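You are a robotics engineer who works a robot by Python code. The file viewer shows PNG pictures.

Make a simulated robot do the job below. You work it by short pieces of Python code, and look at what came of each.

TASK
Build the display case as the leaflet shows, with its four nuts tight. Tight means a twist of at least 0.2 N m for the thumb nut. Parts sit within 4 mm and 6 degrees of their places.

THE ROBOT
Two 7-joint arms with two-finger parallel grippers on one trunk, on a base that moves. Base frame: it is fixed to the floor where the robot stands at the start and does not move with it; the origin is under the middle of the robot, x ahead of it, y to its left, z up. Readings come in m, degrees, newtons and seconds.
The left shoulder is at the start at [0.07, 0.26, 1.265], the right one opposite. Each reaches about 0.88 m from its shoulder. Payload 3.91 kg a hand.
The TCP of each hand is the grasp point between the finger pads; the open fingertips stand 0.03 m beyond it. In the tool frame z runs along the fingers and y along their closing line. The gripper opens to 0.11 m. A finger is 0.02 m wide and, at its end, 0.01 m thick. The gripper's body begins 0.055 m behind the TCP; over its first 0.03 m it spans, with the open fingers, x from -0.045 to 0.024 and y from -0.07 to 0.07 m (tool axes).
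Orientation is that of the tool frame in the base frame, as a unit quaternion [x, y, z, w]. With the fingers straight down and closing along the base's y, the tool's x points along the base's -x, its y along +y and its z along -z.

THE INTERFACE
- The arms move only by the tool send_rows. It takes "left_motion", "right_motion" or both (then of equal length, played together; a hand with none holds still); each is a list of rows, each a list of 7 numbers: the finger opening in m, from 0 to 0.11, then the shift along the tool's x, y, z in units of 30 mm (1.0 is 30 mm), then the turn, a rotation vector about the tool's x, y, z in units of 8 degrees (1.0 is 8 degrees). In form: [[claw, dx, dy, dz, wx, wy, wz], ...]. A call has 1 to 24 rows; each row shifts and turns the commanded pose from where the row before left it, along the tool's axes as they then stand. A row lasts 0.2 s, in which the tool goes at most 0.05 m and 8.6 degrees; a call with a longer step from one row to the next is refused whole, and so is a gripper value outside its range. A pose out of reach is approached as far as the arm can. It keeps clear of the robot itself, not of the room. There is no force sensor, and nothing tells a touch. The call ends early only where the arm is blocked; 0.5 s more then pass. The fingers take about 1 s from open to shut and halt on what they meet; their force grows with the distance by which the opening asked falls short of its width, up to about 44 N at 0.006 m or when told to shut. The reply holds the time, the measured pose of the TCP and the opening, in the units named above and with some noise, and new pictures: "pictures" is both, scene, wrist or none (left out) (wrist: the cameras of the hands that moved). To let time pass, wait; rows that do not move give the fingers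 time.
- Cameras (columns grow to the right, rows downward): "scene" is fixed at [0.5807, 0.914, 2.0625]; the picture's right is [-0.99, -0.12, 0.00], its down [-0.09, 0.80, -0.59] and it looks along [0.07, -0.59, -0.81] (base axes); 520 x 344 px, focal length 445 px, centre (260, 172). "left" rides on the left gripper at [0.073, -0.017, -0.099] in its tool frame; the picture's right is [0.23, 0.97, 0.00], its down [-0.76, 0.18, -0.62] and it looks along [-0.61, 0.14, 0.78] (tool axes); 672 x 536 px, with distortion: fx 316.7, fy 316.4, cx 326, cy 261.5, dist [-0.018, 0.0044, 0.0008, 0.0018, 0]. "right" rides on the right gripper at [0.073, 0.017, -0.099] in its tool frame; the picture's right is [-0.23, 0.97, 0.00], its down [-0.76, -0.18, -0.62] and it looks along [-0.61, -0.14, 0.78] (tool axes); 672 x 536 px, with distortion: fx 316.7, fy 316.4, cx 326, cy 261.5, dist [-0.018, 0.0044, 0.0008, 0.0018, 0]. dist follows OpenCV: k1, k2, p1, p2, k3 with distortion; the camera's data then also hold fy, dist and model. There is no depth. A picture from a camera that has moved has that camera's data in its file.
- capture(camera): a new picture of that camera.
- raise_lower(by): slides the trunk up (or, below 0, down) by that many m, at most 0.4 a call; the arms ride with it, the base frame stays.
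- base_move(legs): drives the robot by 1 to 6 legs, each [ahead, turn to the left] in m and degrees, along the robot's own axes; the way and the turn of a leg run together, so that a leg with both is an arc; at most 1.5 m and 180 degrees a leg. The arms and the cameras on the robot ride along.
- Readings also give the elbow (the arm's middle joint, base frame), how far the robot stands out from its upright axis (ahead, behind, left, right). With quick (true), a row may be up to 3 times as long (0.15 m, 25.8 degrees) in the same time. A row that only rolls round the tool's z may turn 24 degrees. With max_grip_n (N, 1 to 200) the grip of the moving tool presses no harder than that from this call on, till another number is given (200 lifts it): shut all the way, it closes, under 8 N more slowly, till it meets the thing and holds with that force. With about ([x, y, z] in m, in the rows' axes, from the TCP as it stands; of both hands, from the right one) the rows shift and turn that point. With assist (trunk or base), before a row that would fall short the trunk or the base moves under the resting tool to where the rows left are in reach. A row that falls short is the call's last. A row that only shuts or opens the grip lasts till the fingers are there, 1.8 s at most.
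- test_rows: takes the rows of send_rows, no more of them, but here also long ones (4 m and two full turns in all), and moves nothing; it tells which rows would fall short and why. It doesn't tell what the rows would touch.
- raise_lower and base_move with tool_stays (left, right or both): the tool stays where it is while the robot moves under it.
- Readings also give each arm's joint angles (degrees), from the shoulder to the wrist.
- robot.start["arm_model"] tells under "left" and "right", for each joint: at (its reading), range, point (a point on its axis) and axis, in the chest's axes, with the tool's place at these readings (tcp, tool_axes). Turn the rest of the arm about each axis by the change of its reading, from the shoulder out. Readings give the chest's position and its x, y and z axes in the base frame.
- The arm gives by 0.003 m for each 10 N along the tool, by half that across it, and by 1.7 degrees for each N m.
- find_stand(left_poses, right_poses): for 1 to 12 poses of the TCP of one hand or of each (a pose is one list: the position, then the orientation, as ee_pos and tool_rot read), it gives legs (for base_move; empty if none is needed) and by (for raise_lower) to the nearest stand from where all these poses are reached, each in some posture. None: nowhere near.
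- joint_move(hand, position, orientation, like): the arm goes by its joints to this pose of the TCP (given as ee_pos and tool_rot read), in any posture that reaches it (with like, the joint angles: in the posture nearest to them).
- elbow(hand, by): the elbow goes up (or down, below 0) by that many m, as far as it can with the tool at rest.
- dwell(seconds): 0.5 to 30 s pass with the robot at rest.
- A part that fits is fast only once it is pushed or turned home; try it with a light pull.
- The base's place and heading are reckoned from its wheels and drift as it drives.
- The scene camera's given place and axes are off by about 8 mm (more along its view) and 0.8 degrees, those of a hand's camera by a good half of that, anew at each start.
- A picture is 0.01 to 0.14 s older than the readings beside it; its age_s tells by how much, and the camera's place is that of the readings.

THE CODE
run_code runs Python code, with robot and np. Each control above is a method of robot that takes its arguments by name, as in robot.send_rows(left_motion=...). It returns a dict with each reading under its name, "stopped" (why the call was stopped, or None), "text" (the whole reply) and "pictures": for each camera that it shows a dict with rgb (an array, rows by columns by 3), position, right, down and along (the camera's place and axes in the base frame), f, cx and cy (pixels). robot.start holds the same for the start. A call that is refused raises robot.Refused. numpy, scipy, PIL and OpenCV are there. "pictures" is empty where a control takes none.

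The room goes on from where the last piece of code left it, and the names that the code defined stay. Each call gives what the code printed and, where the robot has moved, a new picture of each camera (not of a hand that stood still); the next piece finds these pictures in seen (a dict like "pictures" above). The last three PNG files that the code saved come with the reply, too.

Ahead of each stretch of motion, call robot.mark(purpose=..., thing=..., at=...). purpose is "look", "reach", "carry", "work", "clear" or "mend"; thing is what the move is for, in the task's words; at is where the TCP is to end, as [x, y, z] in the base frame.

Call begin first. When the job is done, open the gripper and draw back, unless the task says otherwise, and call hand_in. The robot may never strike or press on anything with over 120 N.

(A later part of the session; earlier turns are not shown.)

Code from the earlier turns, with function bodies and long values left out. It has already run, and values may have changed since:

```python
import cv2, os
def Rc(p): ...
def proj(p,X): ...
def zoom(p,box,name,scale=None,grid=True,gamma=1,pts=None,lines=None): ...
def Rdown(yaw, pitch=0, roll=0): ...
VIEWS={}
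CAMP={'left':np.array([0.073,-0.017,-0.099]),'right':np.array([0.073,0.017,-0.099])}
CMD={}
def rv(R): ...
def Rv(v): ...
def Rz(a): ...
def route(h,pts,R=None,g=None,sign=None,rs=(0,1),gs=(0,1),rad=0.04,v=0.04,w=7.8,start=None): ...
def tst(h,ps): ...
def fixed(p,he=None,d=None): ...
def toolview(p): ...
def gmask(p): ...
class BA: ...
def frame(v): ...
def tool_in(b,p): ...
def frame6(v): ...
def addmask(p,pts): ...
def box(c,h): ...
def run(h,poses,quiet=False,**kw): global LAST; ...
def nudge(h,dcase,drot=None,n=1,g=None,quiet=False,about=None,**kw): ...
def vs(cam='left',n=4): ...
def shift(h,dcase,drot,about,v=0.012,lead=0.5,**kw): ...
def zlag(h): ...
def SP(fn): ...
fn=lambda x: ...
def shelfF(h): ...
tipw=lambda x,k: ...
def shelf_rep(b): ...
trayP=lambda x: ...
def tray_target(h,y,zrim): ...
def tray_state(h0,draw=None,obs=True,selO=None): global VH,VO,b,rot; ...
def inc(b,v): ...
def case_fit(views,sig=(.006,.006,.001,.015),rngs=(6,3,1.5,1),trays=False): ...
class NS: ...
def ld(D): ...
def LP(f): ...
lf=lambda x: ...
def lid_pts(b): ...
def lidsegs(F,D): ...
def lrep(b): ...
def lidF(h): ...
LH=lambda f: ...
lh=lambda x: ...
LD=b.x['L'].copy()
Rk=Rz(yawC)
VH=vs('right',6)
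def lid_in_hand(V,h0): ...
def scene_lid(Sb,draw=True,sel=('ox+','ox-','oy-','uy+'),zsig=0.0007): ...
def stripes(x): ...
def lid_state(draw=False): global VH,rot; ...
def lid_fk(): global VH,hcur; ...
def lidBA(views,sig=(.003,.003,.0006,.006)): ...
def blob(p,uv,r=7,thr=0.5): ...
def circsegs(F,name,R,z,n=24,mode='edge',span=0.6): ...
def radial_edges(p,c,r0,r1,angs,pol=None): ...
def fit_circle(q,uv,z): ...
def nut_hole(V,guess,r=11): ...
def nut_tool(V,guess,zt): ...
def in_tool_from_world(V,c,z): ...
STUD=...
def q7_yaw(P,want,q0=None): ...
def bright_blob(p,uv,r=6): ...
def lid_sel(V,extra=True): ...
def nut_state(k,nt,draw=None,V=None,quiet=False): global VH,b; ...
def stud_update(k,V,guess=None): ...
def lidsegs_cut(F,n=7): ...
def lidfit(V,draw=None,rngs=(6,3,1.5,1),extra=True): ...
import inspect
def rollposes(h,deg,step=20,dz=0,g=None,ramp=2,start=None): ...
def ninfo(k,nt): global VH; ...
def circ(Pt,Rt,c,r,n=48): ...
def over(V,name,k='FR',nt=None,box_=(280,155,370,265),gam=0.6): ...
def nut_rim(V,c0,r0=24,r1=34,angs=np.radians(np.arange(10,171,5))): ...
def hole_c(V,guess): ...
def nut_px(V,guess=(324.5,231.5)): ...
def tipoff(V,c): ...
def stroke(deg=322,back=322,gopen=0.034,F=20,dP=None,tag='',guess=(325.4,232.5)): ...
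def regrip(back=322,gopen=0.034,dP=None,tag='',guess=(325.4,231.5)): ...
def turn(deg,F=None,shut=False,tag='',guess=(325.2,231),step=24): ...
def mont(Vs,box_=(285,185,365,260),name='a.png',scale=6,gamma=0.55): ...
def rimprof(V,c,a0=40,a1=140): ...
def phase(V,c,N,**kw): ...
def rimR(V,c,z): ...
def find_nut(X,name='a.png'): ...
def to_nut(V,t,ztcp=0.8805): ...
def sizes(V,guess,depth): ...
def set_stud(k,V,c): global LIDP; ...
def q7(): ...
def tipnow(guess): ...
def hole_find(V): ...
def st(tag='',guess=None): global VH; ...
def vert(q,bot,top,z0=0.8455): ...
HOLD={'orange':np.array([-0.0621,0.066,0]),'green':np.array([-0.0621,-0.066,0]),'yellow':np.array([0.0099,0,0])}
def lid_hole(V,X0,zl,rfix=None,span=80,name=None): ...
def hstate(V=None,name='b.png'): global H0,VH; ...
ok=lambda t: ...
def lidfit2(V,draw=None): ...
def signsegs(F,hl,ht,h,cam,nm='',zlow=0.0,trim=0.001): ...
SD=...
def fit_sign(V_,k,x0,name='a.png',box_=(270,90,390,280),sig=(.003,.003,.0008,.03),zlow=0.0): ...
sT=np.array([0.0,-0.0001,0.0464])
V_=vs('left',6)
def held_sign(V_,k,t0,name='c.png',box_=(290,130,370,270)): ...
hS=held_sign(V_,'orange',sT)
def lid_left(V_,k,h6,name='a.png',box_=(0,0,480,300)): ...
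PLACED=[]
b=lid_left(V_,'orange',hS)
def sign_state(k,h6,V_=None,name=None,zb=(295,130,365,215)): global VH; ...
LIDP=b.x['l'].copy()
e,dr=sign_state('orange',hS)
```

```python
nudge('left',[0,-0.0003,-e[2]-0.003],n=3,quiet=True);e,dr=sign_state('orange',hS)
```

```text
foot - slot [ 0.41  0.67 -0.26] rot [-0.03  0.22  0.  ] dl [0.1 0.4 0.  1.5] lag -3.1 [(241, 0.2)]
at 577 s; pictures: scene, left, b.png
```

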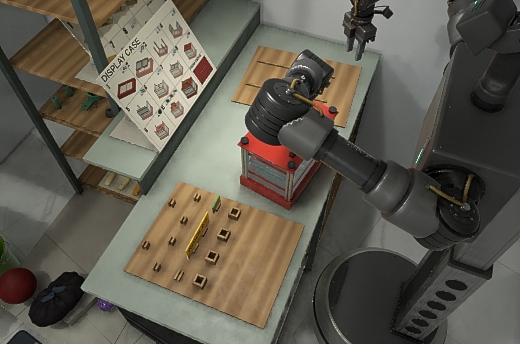

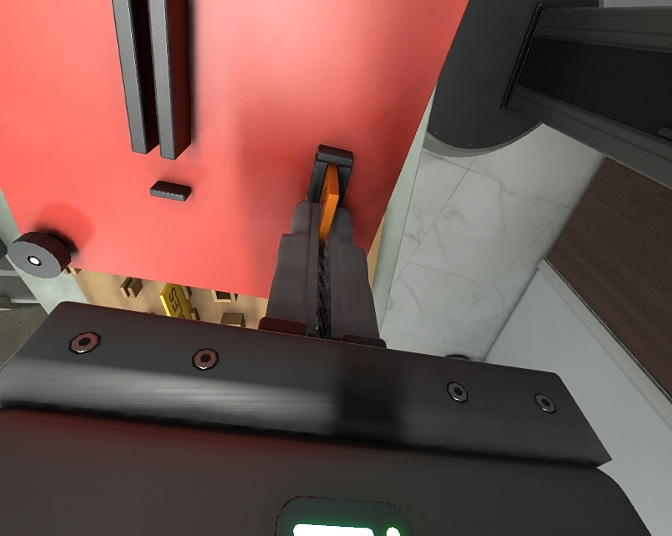

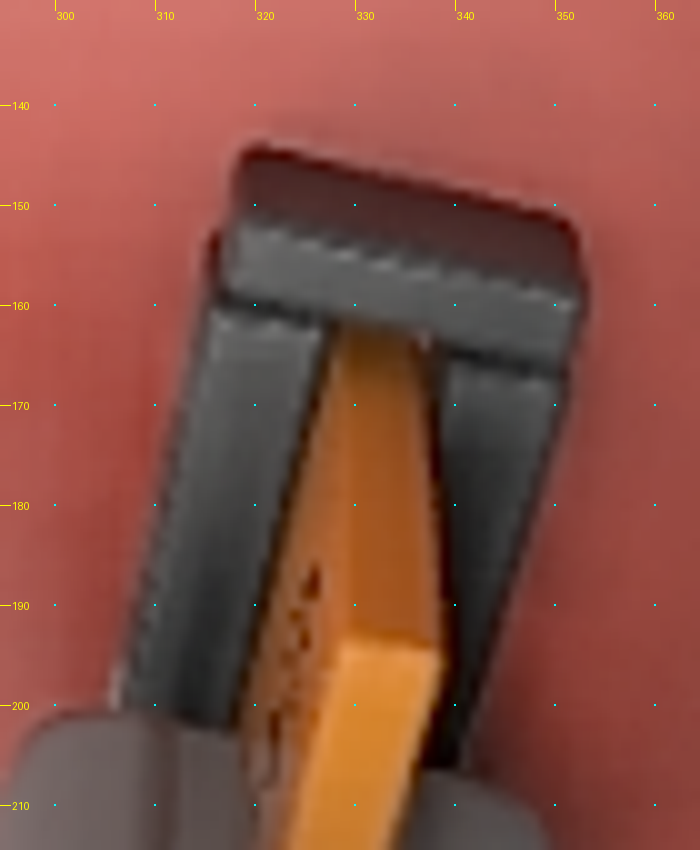

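```python
P,R,g=CMD['left'];P1=P+[0,0,0.0022]
robot.mark(purpose='clear',thing='let go of the orange sign',at=list(map(float,P1+[0,0,0.035])))
ps=[(P1,R,0.0),(P1,R,0.02)];ps+=route('left',[P1+[0,0,0.035]],start=ps[-1],v=0.03)
run('left',ps)
V_=vs('left',6);VIEWS['orangeDone']=V_
def placed_fit(V_,k,name='a.png',box_=(280,100,380,260)):
    global PLACED
    if k not in PLACED: PLACED.append(k)
    b=lid_left(V_,k,np.array([0,0,-0.02,0,0,0.]),name=None);l=b.x['l'];q=b.posed(V_);Rl=Rz(np.degrees(l[3]))
    q2=dict(q);q2['cam']='scene';q2['name']='pl';q2.pop('f32',None);q2['mask']=gmask(V_)
    hl,ht,h=SD[k];R0=Rl@Rz(90);O=l[:3]+Rl@HOLD[k];zl=0.012 if k!='yellow' else 0.010
    def fn(x):
        s=x['s'];Rs=Rl@Rv(s[3:])@Rz(90);G=lambda p:O+Rl@s[:3]+Rs@np.array(p);return [g for g in signsegs(G,hl,ht,h,q['position'],zlow=zl) if g[0] not in('be',)]
    b2=BA();b2.view(q2,1e-6,1e-4);b2.par('s',np.zeros(6),[.0005,.0007,.002,.02,.06,.02]);b2.add(q2,fn);b2.fit((5,3,1.5,1));b2.draw(q2,box_,name,gamma=0.7)
    s=b2.x['s'];print(k,'offset mm',(s[:3]*1000).round(2),'deg',np.degrees(s[3:]).round(2),'dl',((l-LIDP)*1000).round(1),[(len(d),round(float(np.sqrt(np.mean(d**2))),2)) for d in b2.res(b2.x,True)]);return s
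s=placed_fit(V_,'orange')
```

```text
left t 578.6 pos [0.5738, 0.1, 1.128] err mm [-1.   0.4 -1.3] deg [-0.17 -0.05  0.01] grip 0.0194 q [114.6, 0.9, -107.2, 105.6, -67.1, 19.6, -85.5] chest z 1.3184 
    cam-cmd [-1.1 -1.3 -1.7] [-0.28 -0.03 -0.07]
orange offset mm [0.37 0.38 0.4 ] deg [-0.29  0.06  0.08] dl [-0.4 -0.4 -0.2 -2.4] [(45, 0.22)]
at 579 s; pictures: scene, left, a.png
```

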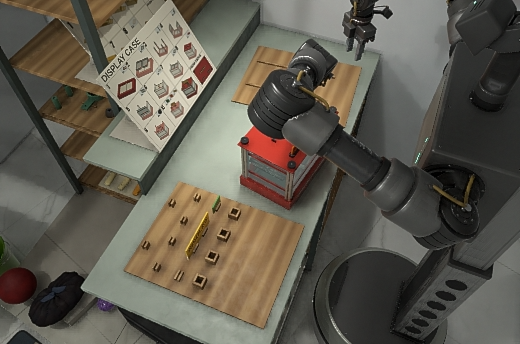

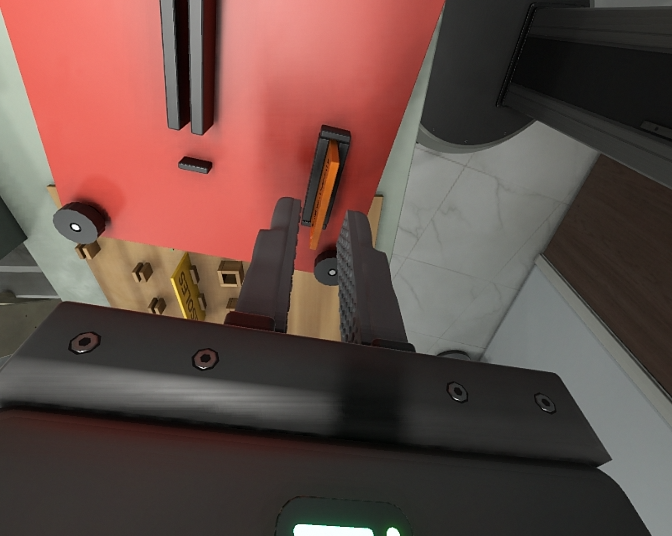

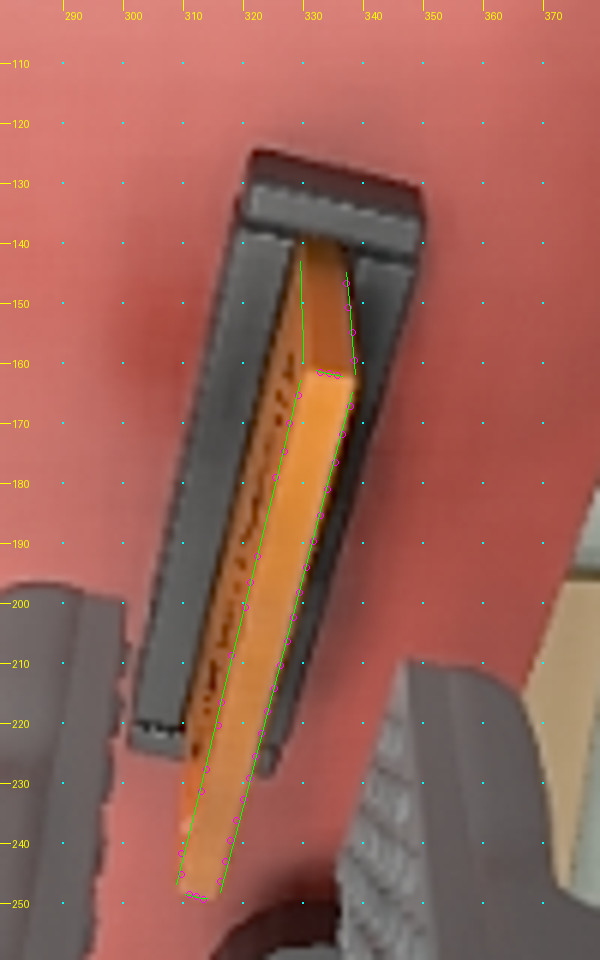

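```python
F=frame(LIDP);yawL=np.degrees(LIDP[3])
for k in('green','yellow'):
    T=F(HOLD[k])+[0,0,0.043];tst('left',route('left',[T+[0,0,0.05],T],R=Rdown(yawL+90)))
G0=np.array([0.8033,0.1992,0.8455]);P,R,g=CMD['left']
ps=route('left',[P+[0.02,0.02,0.015],np.r_[G0[:2]+[0.005,0.012],1.14],np.r_[G0[:2],0.95]],R=Rdown(75),g=0.022,rs=(0.1,0.7),rad=0.06)
tst('left',ps)
for p_ in ps:
    cam=p_[0]+p_[1]@CAMP['left'];print((Rz(-yawL)@(p_[0]-LIDP[:3])).round(3),(Rz(-yawL)@(cam-LIDP[:3])).round(3))
```

```text
7 every row is in reach
6 every row is in reach
13 every row is in reach
[-0.055  0.078  0.086] [-0.038  0.005  0.184]
[-0.043  0.1    0.093] [-0.026  0.027  0.192]
[-0.019  0.13   0.094] [0.001 0.058 0.193]
[0.007 0.16  0.094] [0.028 0.088 0.192]
[0.032 0.189 0.093] [0.056 0.118 0.192]
[0.058 0.219 0.092] [0.083 0.148 0.191]
[0.083 0.248 0.086] [0.11  0.178 0.185]
[0.099 0.265 0.056] [0.129 0.196 0.155]
[0.102 0.265 0.018] [0.132 0.196 0.117]
[ 0.102  0.262 -0.021] [0.133 0.194 0.078]
[ 0.102  0.259 -0.06 ] [0.133 0.191 0.039]
[ 0.102  0.258 -0.086] [0.133 0.189 0.013]
[ 0.102  0.257 -0.099] [ 0.133  0.188 -0.   ]
at 579 s; pictures: scene
```

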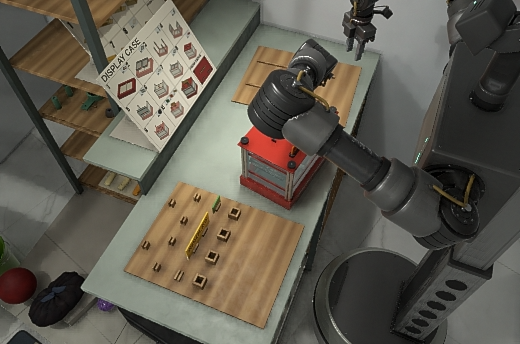

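```python
robot.mark(purpose='reach',thing='green sign',at=[float(G0[0]),float(G0[1]),0.892])
run('left',ps)
V_=vs('left',5);o,t,dy=fit_sign(V_,'green',np.r_[G0[:2],0.846,np.radians(74.8)],box_=(270,90,390,250))
```

```text
left t 582.3 pos [0.8042, 0.198, 0.949] err mm [ 0.9 -1.2 -1. ] deg [-0.25 -0.05  0.05] grip 0.0217 q [91.7, 6.8, -125.8, 58.4, -59.2, 19.3, -123.0] chest z 1.3213 
    cam-cmd [ 0.5 -1.7 -1.2] [-0.23 -0.02  0.03]
foot in tool [ -1.86   1.07 102.58] yaw 0.17 world [0.8035 0.1994 0.8463] [(50, 0.22)]
at 582 s; pictures: scene, left, a.png
```

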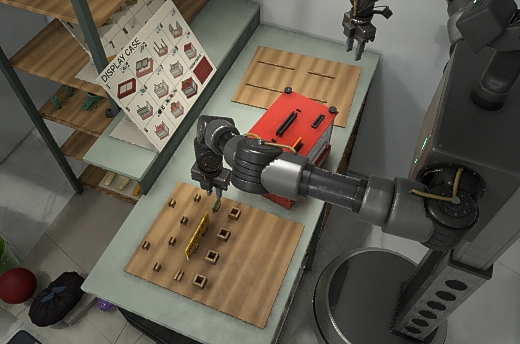

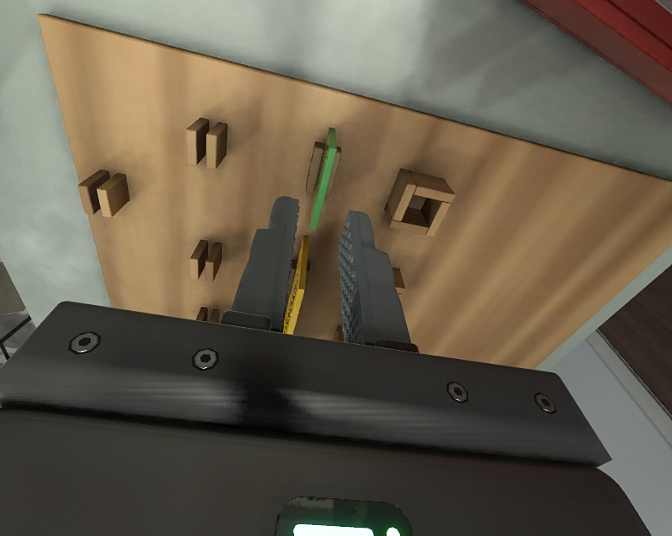

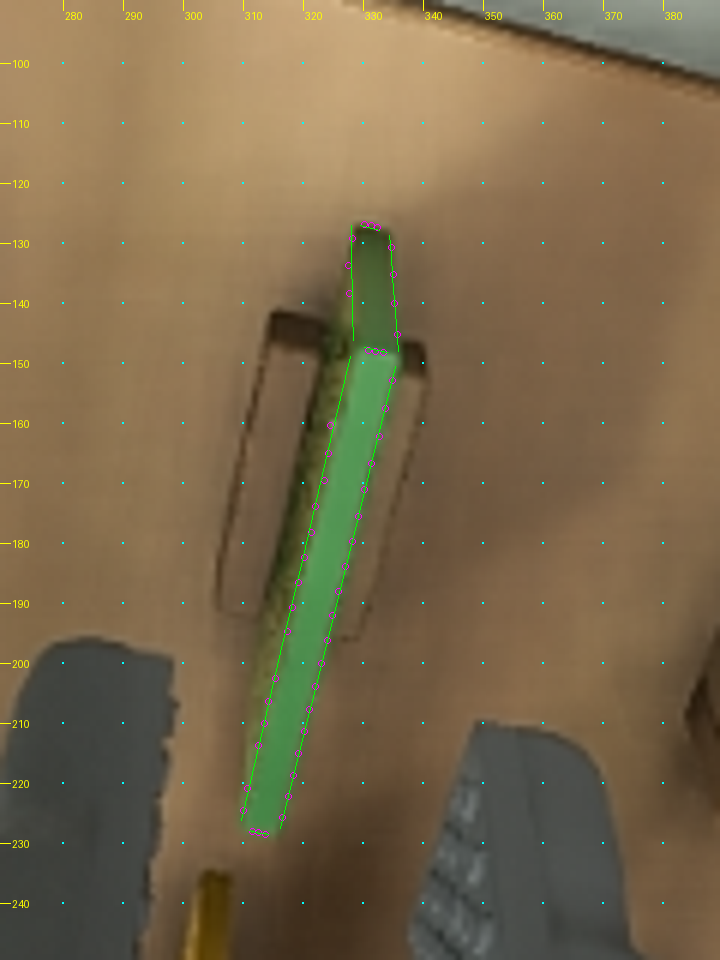

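```python
def down_to(t,dy,depth,gain=0.8):
    P,R,g=CMD['left'];d=R@np.array([gain*t[0],gain*t[1],t[2]-depth]);shift('left',Rk.T@d,[0,0,gain*dy],[0,0,0],v=0.02,quiet=True)
down_to(t,dy,0.0464)
V_=vs('left',5);o,t,dy=fit_sign(V_,'green',o)
if abs(t[0])<0.004 and abs(t[1])<0.004 and abs(t[2]-0.0464)<0.003:
    P,R,g=CMD['left'];P1=P+R@np.array([t[0]*0.7,t[1]*0.9,0.5*(t[2]-0.0464)]);R1=Rz(dy*0.5)@R
    run('left',[(P1,R1,0.015),(P1,R1,0.0)],max_grip_n=200)
    V_=vs('left',6);VIEWS['greenHeld0']=V_;o,t,dy=fit_sign(V_,'green',o,name='b.png')
```

```text
foot in tool [ 1.08  0.19 46.66] yaw 0.09 world [0.8028 0.1998 0.8467] [(56, 0.15)]
left t 584.4 pos [0.8019, 0.2005, 0.8933] err mm [-0.6  0.3 -0.4] deg [-0.25 -0.05 -0.13] grip 0.0025 q [85.5, 4.7, -128.2, 51.8, -55.2, 18.9, -124.8] chest z 1.3213 
    cam-cmd [ 1.  -1.2  0.4] [-0.22 -0.12 -0.18]
foot in tool [ 0.46  0.04 46.77] yaw 0.18 world [0.8026 0.1991 0.8469] [(21, 0.38)]
at 584 s; pictures: scene, left, a.png, b.png
```

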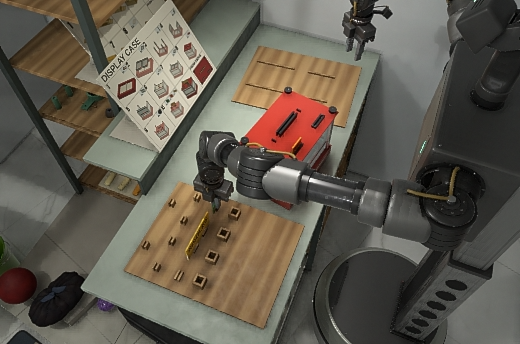

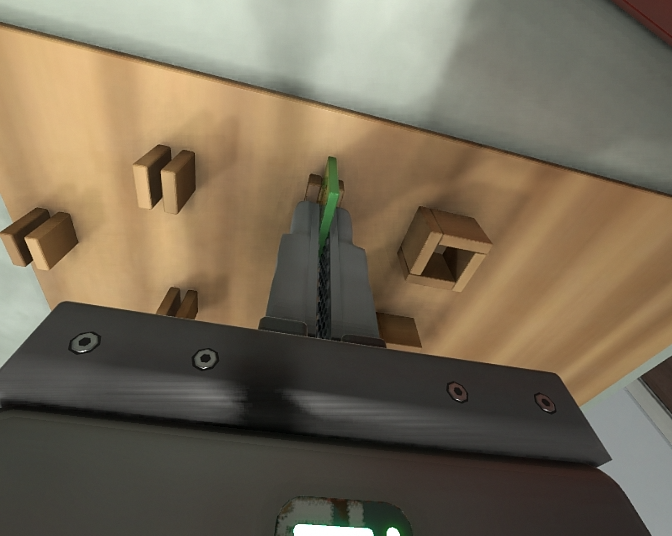

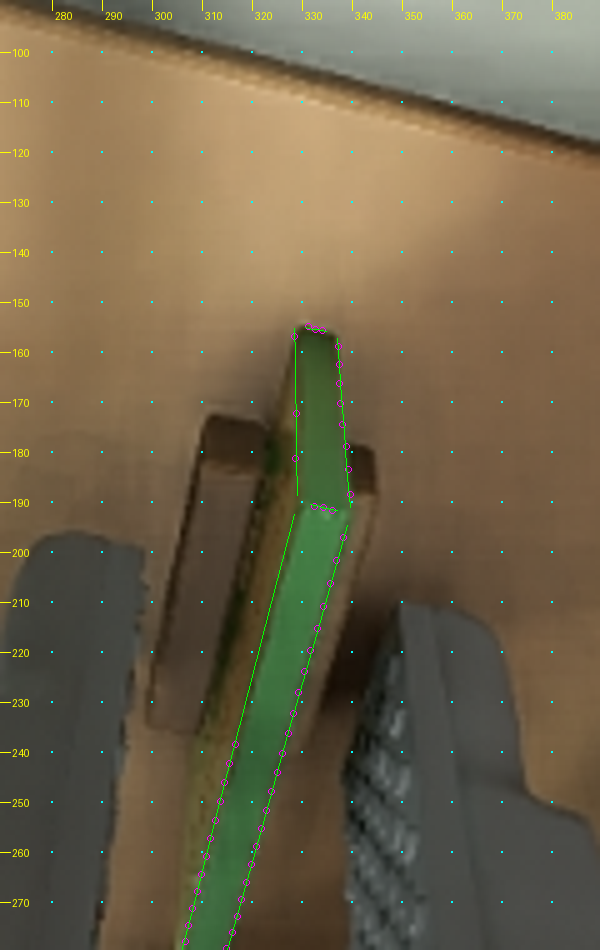

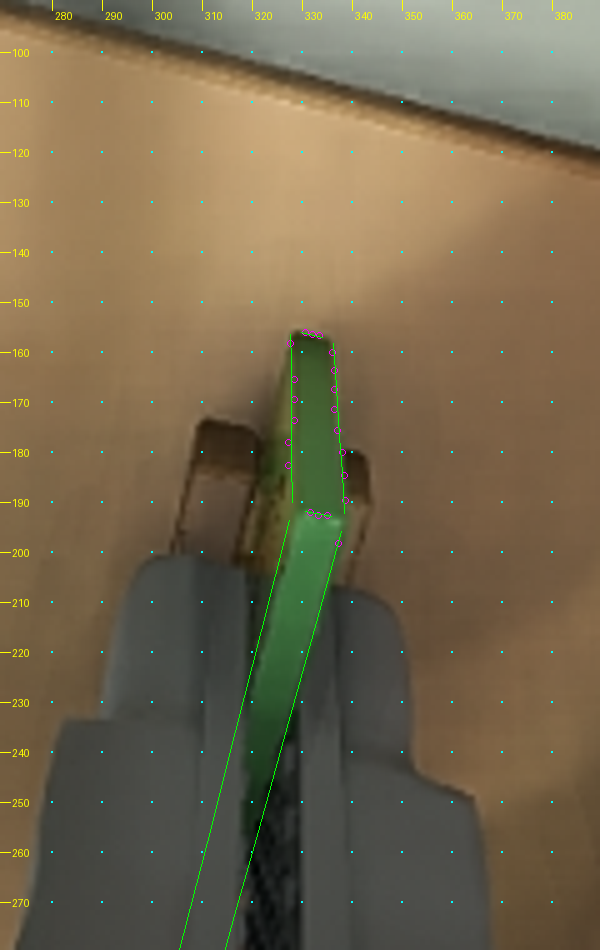

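```python
sT=np.array([0.0005,0.0,0.0469]);K='green';F=frame(LIDP);yawL=np.degrees(LIDP[3])
P,R,g=CMD['left'];T=F(HOLD[K])+[0,0,0.023+sT[2]]
ps=route('left',[np.r_[P[:2]+[0.003,0.008],1.15],T+[0.018,0.015,0.03],T],R=Rdown(yawL+90),rs=(0.4,0.85),rad=0.05,v=0.036)
tx=tst('left',ps);assert 'every row' in tx
robot.mark(purpose='carry',thing='green sign to the front right holder',at=list(map(float,T-[0,0,0.023])))
run('left',ps)
V_=vs('left',6);hS=held_sign(V_,K,sT);e,dr=sign_state(K,hS,V_,name='a.png',zb=(290,120,370,215))
```

```text
20 every row is in reach
left t 588.9 pos [0.5147, -0.0186, 1.1171] err mm [ 0.2  0.8 -1.9] deg [-0.17 -0.38  0.39] grip 0.0025 q [112.2, -18.8, -104.6, 87.0, -69.0, 21.8, -82.8] chest z 1.321 
    cam-cmd [-1.2 -1.9 -0.8] [-0.02 -0.2   0.47]
h [ 0.52  0.09 46.96 -0.97 -0.77  1.04] +- [0.2  0.11 0.39 2.62 3.62 3.67]
[('tool', 42, 0.23)]
foot - slot [ 0.4  -1.85 22.02] rot [ 0.11 -0.48  0.6 ] dl [ 0.2  0.5 -0.4 -2.8] lag 1.4 [(195, 0.22)]
at 589 s; pictures: scene, left, c.png, a.png, b.png
```

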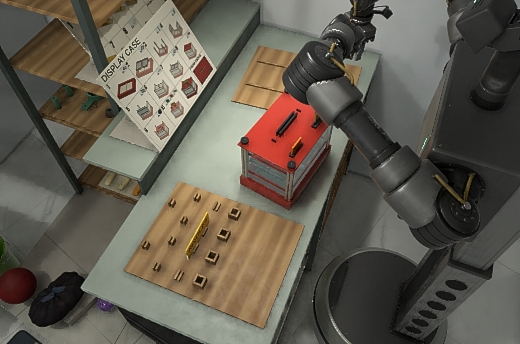

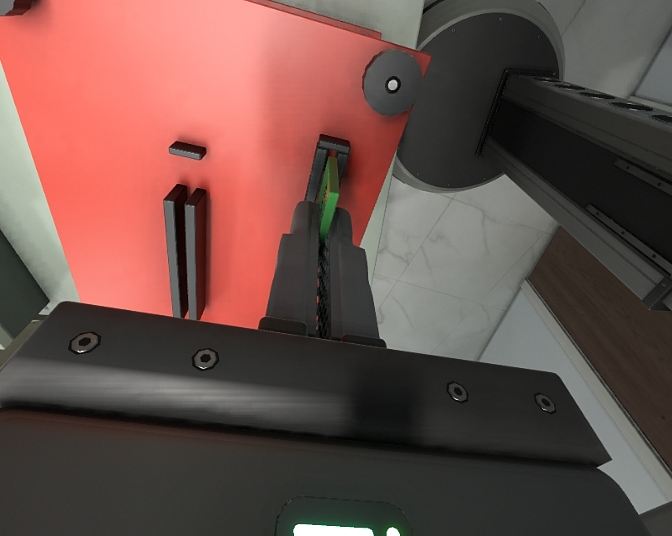

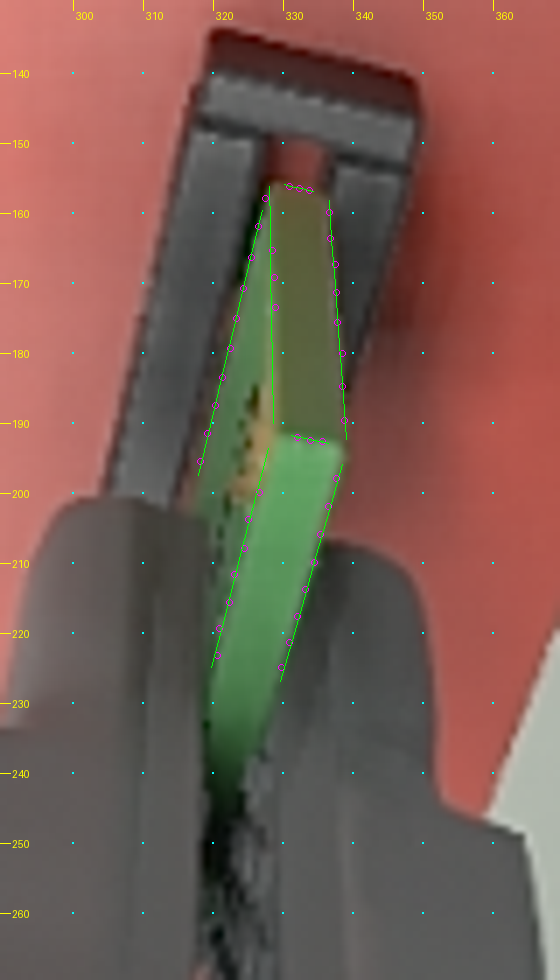

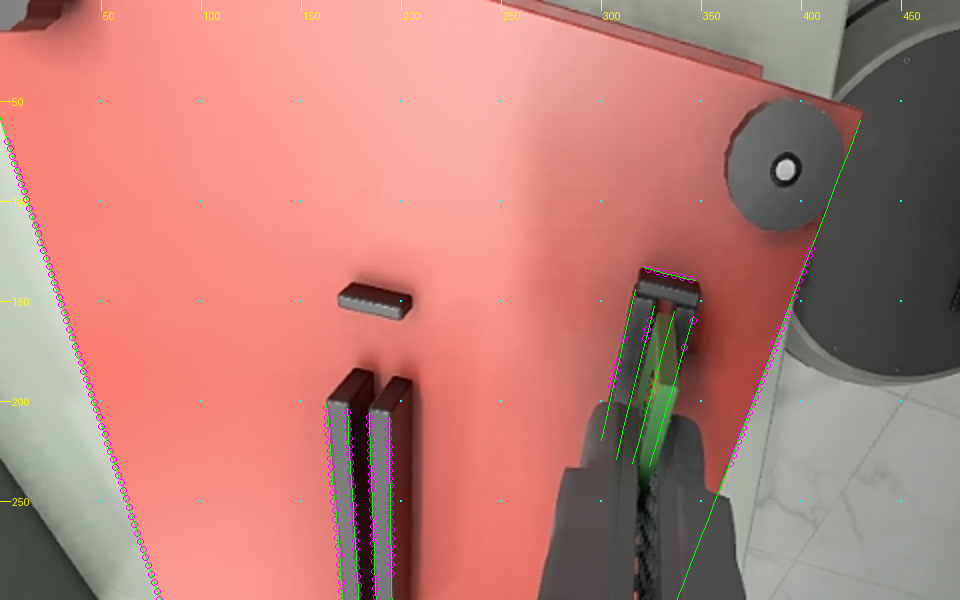

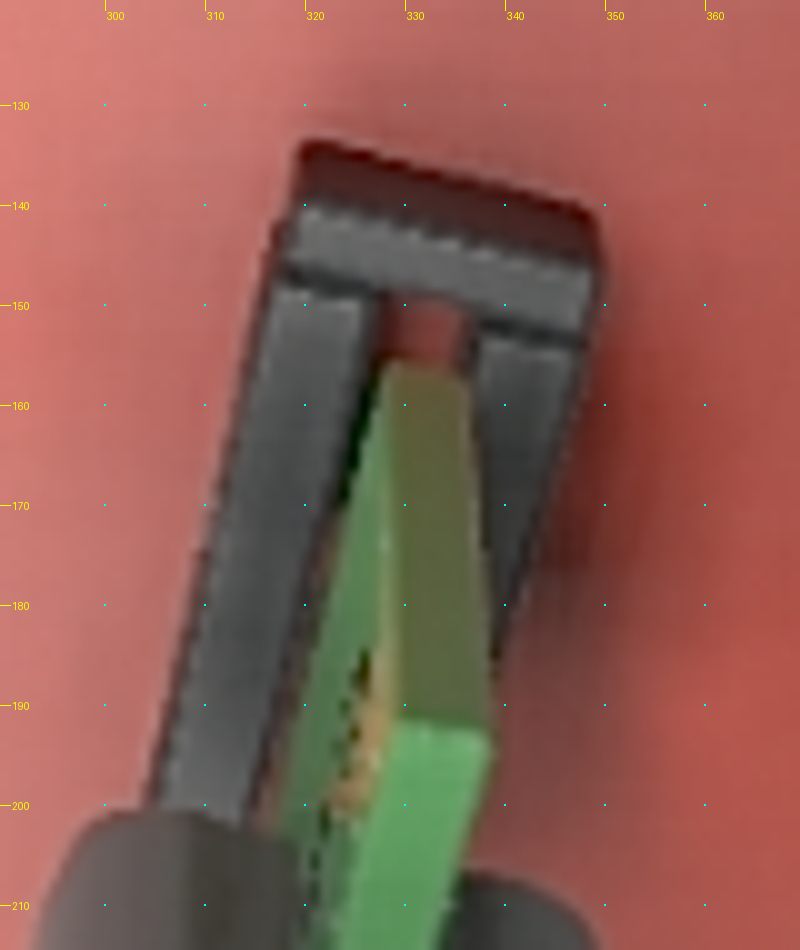

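```python
E0=np.array([0.00015,0.0003,0])
e-=E0;shift('left',[-0.9*e[0],-0.9*e[1],0.0122-e[2]],-dr*0.8,hS[:3],quiet=True)
e,dr=sign_state(K,hS);e-=E0
if abs(e[0])<0.0005 and abs(e[1])<0.0007 and abs(dr[2])<0.5:
    nudge('left',[-0.5*e[0],-0.5*e[1],0.006-e[2]],n=2,quiet=True);e,dr=sign_state(K,hS);e-=E0
```

```text
foot - slot [-0.97  1.39 12.46] rot [-0.19 -0.08 -0.26] dl [ 0.1  0.3 -0.6 -1.4] lag 1.3 [(182, 0.22)]
at 590 s; pictures: scene, left, b.png
```

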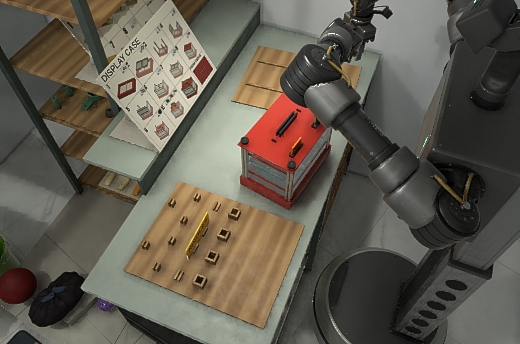

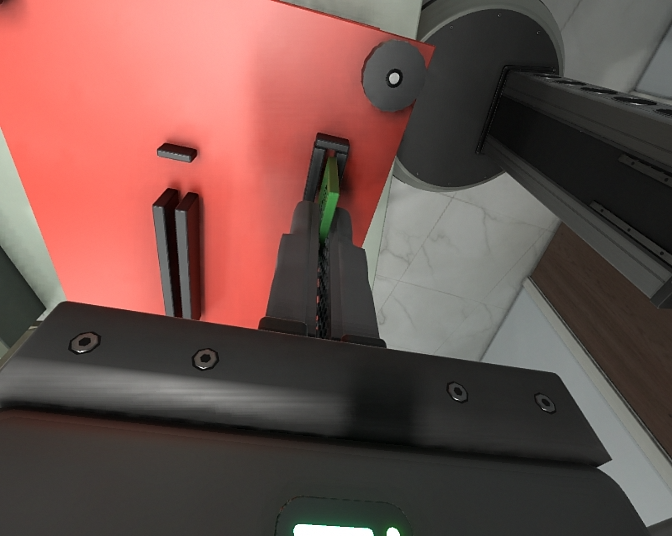

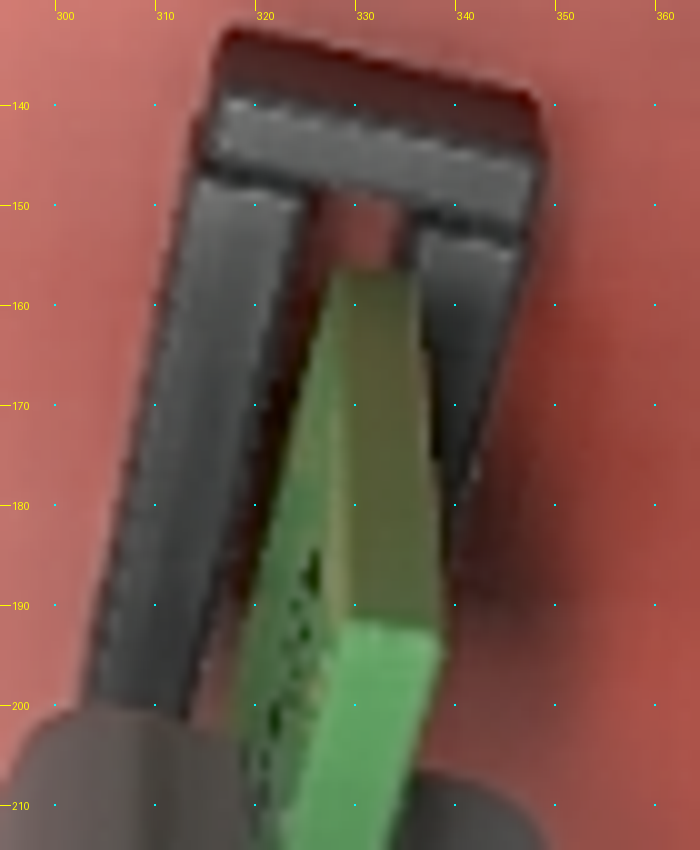

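```python
nudge('left',[-0.8*e[0],-0.8*e[1],-0.001],drot=[0,0,0.15],quiet=True);e,dr=sign_state(K,hS);e-=E0
if abs(e[0])<0.0005 and abs(e[1])<0.0007 and abs(dr[2])<0.5:
    nudge('left',[-0.5*e[0],-0.5*e[1],0.006-e[2]],n=2,quiet=True);e,dr=sign_state(K,hS);e-=E0
```

```text
foot - slot [-0.18  0.97 11.22] rot [-0.17 -0.06 -0.23] dl [ 0.  -0.3 -0.4 -3.2] lag 1.3 [(173, 0.21)]
foot - slot [0.95 0.12 9.97] rot [-0.11 -0.22 -0.17] dl [ 0.4  0.6 -0.7 -3.4] lag -2.3 [(172, 0.2)]
at 591 s; pictures: scene, b.png
```

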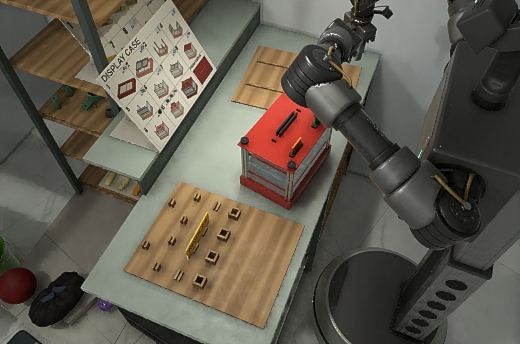

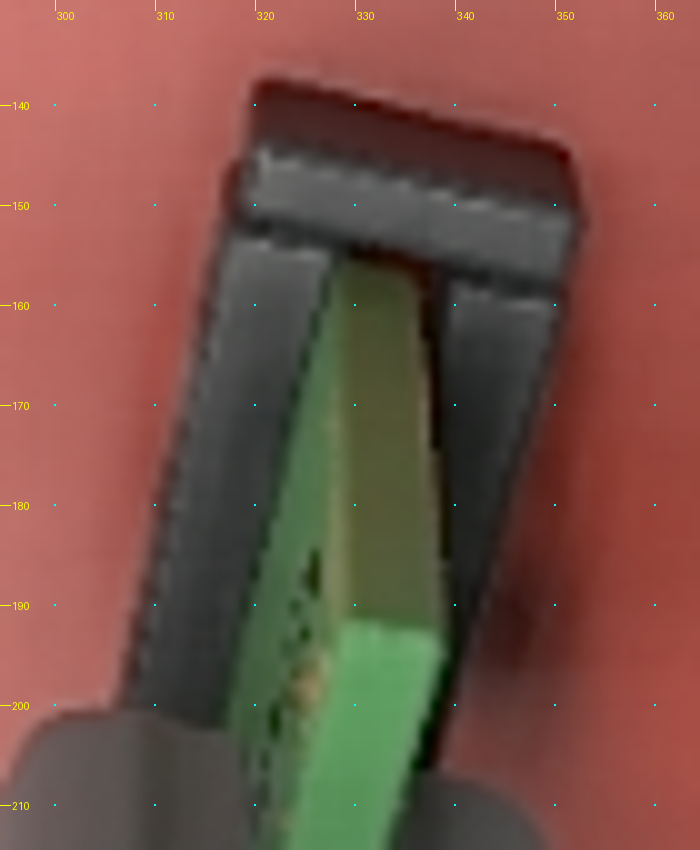

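```python
P,R,g=CMD['left']
ps=[(P+Rk@np.array([-0.0003,0,0.0025]),R,g),(P+Rk@np.array([-0.0008,0.0002,0.0022]),R,g),(P+Rk@np.array([-0.0008,0.0002,0.0]),R,g)]
run('left',ps,quiet=True);e,dr=sign_state(K,hS);e-=E0
```

```text
foot - slot [ 0.75 -0.21 10.01] rot [-0.09 -0.26 -0.13] dl [ 0.3  0.6 -0.7 -3.8] lag -2.4 [(171, 0.2)]
at 592 s; pictures: scene, b.png
```

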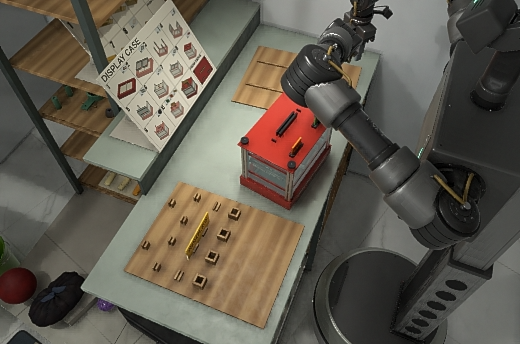

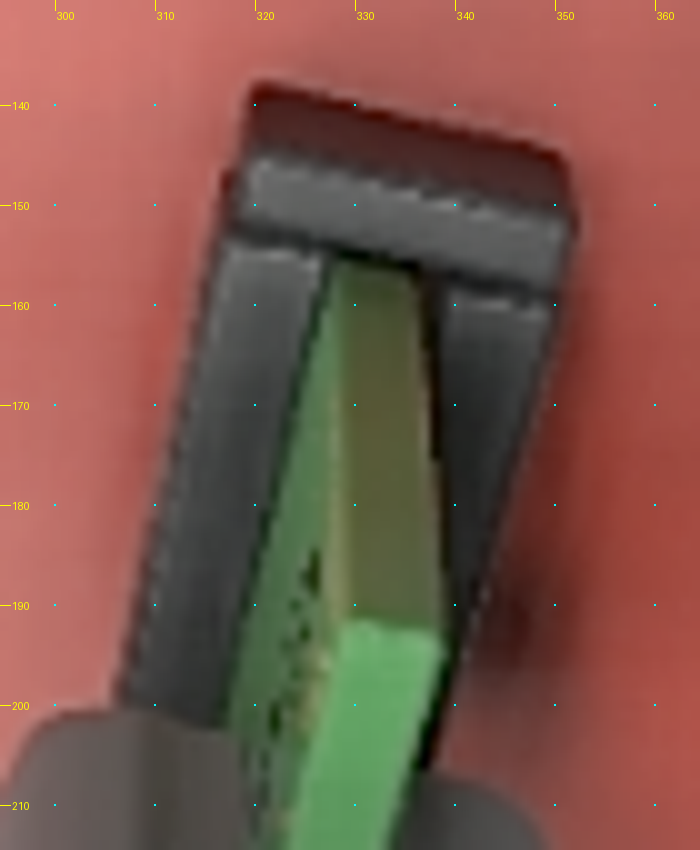

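```python
nudge('left',[-0.0002,0.0003,0.0036],quiet=True);e,dr=sign_state(K,hS);e-=E0
if abs(e[0])<0.00045 and abs(e[1])<0.0007:
    nudge('left',[-0.3*e[0],-0.3*e[1],0.006-e[2]],n=2,quiet=True);e,dr=sign_state(K,hS);e-=E0
```

```text
foot - slot [-0.48 -0.53 10.4 ] rot [-0.16 -0.1  -0.29] dl [ 0.1  0.1 -0.8 -0.7] lag 0.9 [(173, 0.21)]
at 593 s; pictures: scene, b.png
```

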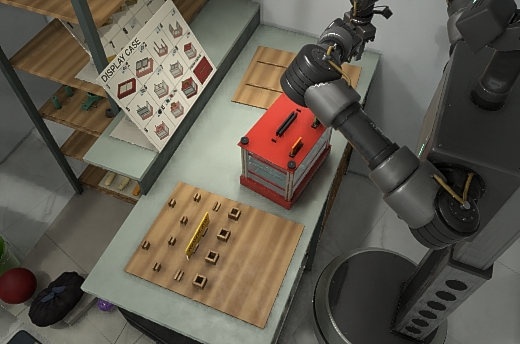

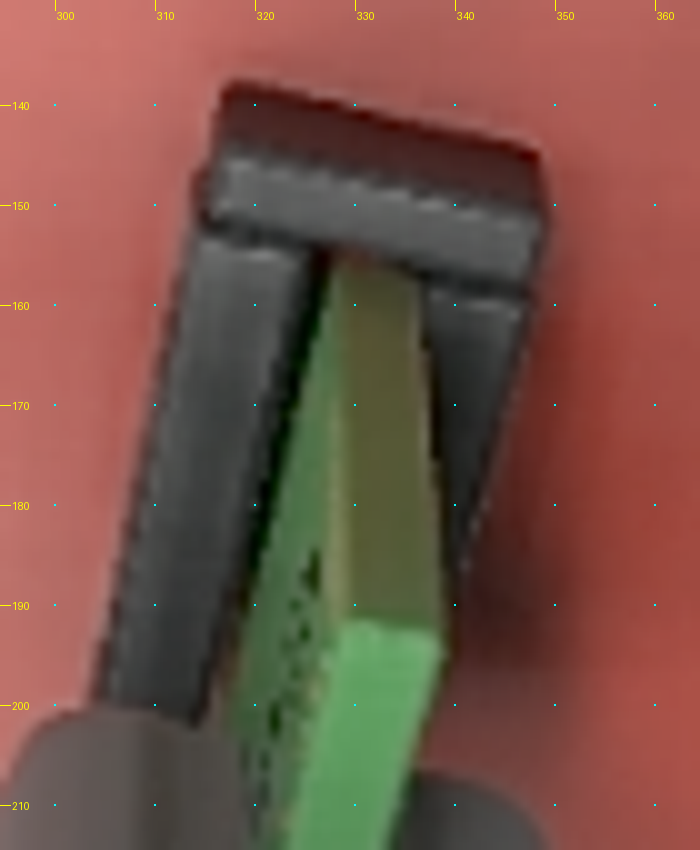

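```python
nudge('left',[0.0003,0.0007,-0.0016],quiet=True);e,dr=sign_state(K,hS);e-=E0
```

```text
foot - slot [0.55 0.07 9.98] rot [-0.21 -0.11 -0.18] dl [ 0.4 -0.2 -1.  -3.2] lag -0.1 [(165, 0.17)]
at 593 s; pictures: scene, b.png
```

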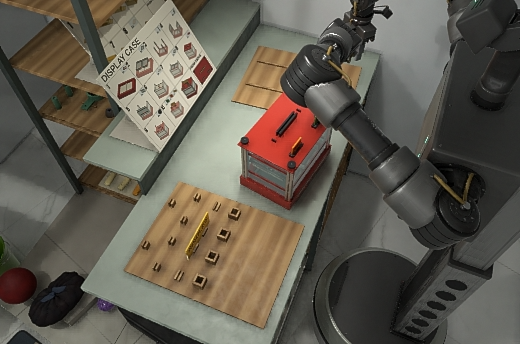

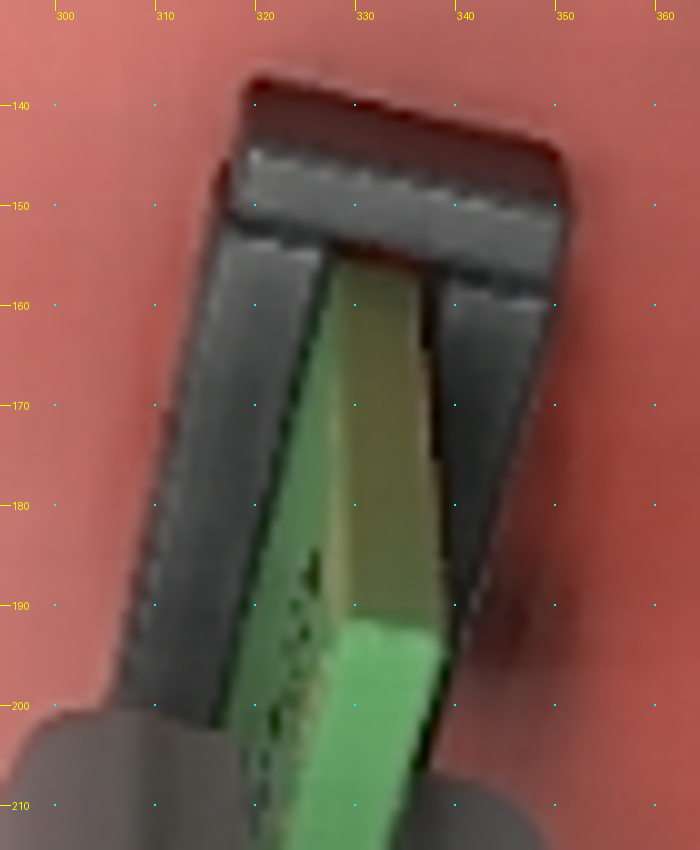

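```python
nudge('left',[-0.0009,0.0001,0.0],drot=[0,0,0.1],n=2,quiet=True);e,dr=sign_state(K,hS);e-=E0
```

```text
foot - slot [-0.53  0.1   8.69] rot [-0.22 -0.14 -0.3 ] dl [ 0.3 -0.3 -0.4 -2.9] lag 0.6 [(172, 0.22)]
at 594 s; pictures: scene, b.png
```

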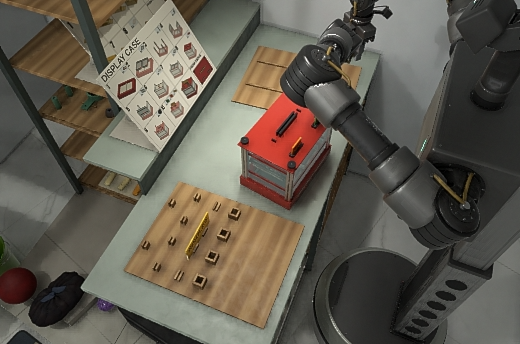

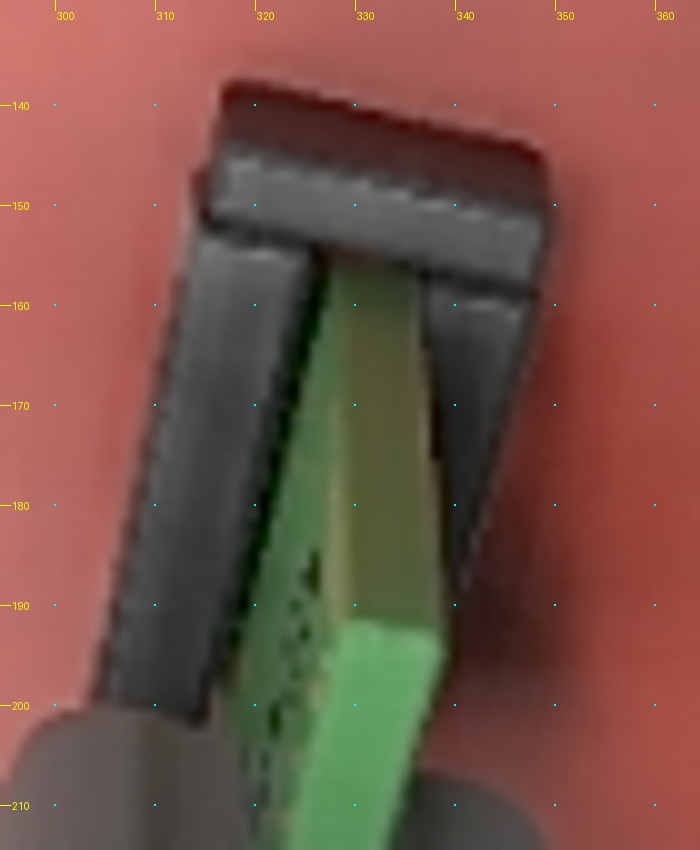

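```python
nudge('left',[0.0002,0.0002,-0.0035],n=1,quiet=True);e,dr=sign_state(K,hS)
if e[2]<0.0068:
    nudge('left',[0,0,-e[2]-0.003],n=3,quiet=True);e,dr=sign_state(K,hS)
```

```text
foot - slot [-0.38  0.47  5.28] rot [ 0.2   0.11 -0.18] dl [ 0.7  0.7  0.  -2.5] lag 0.1 [(159, 0.21)]
foot - slot [-0.51 -0.21 -0.03] rot [ 0.09 -0.15 -0.18] dl [ 0.4  0.4 -1.  -2. ] lag -1.9 [(148, 0.2)]
at 595 s; pictures: scene, left, b.png
```

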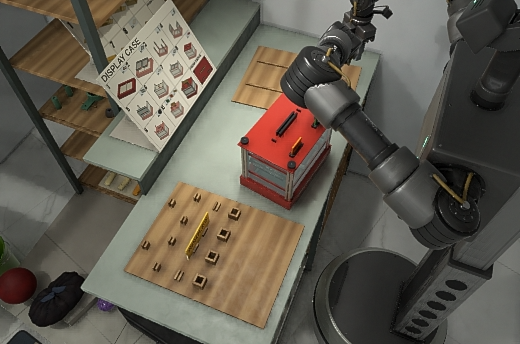

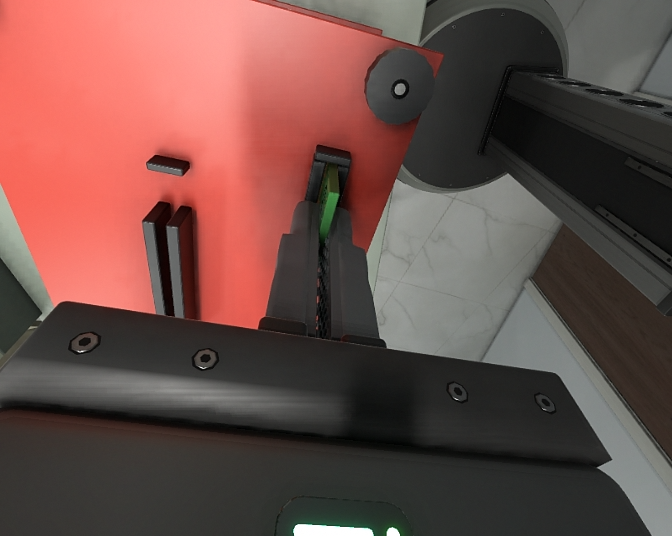

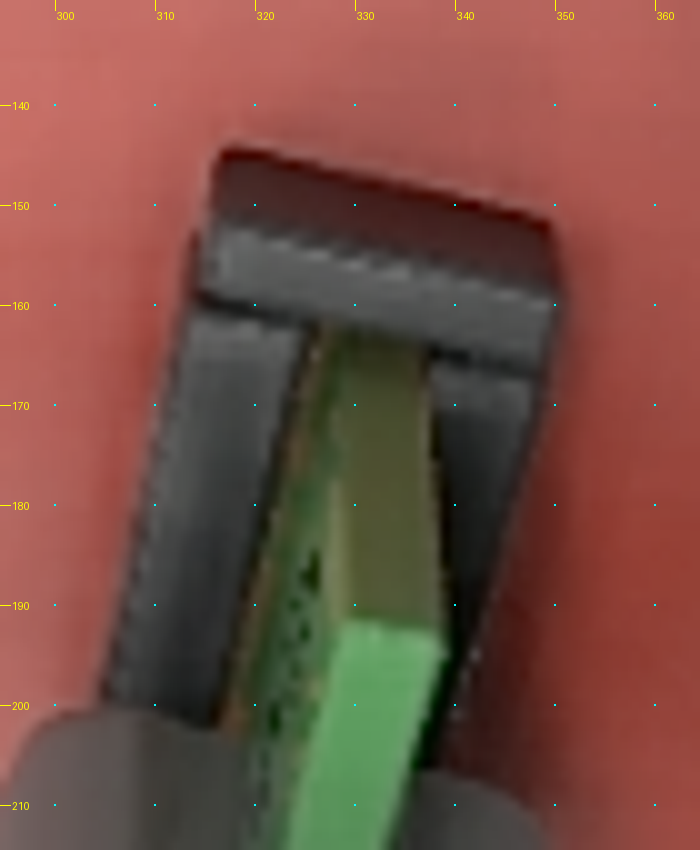

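```python
P,R,g=CMD['left'];P1=P+Rk@np.array([0.0003,0,0.0022])
robot.mark(purpose='clear',thing='let go of the green sign',at=list(map(float,P1+[0,0,0.04])))
ps=[(P1,R,0.0),(P1,R,0.02)];ps+=route('left',[P1+[0,0,0.04]],start=ps[-1],v=0.03)
run('left',ps)
V_=vs('left',6);VIEWS['greenDone']=V_;s=placed_fit(V_,'green')
```

```text
left t 597.0 pos [0.5141, -0.0184, 1.1365] err mm [-1.4 -1.   1.2] deg [ 0.01 -0.32  0.01] grip 0.0197 q [114.1, -18.2, -103.3, 87.0, -70.0, 24.0, -83.9] chest z 1.3199 
    cam-cmd [-1.3 -1.9  0.2] [-0.11 -0.29  0.07]
green offset mm [-0.22 -0.08  0.16] deg [-0.09 -0.51  0.02] dl [ 0.1 -0.6  0.1 -1.9] [(51, 0.15)]
at 597 s; pictures: scene, left, a.png
```

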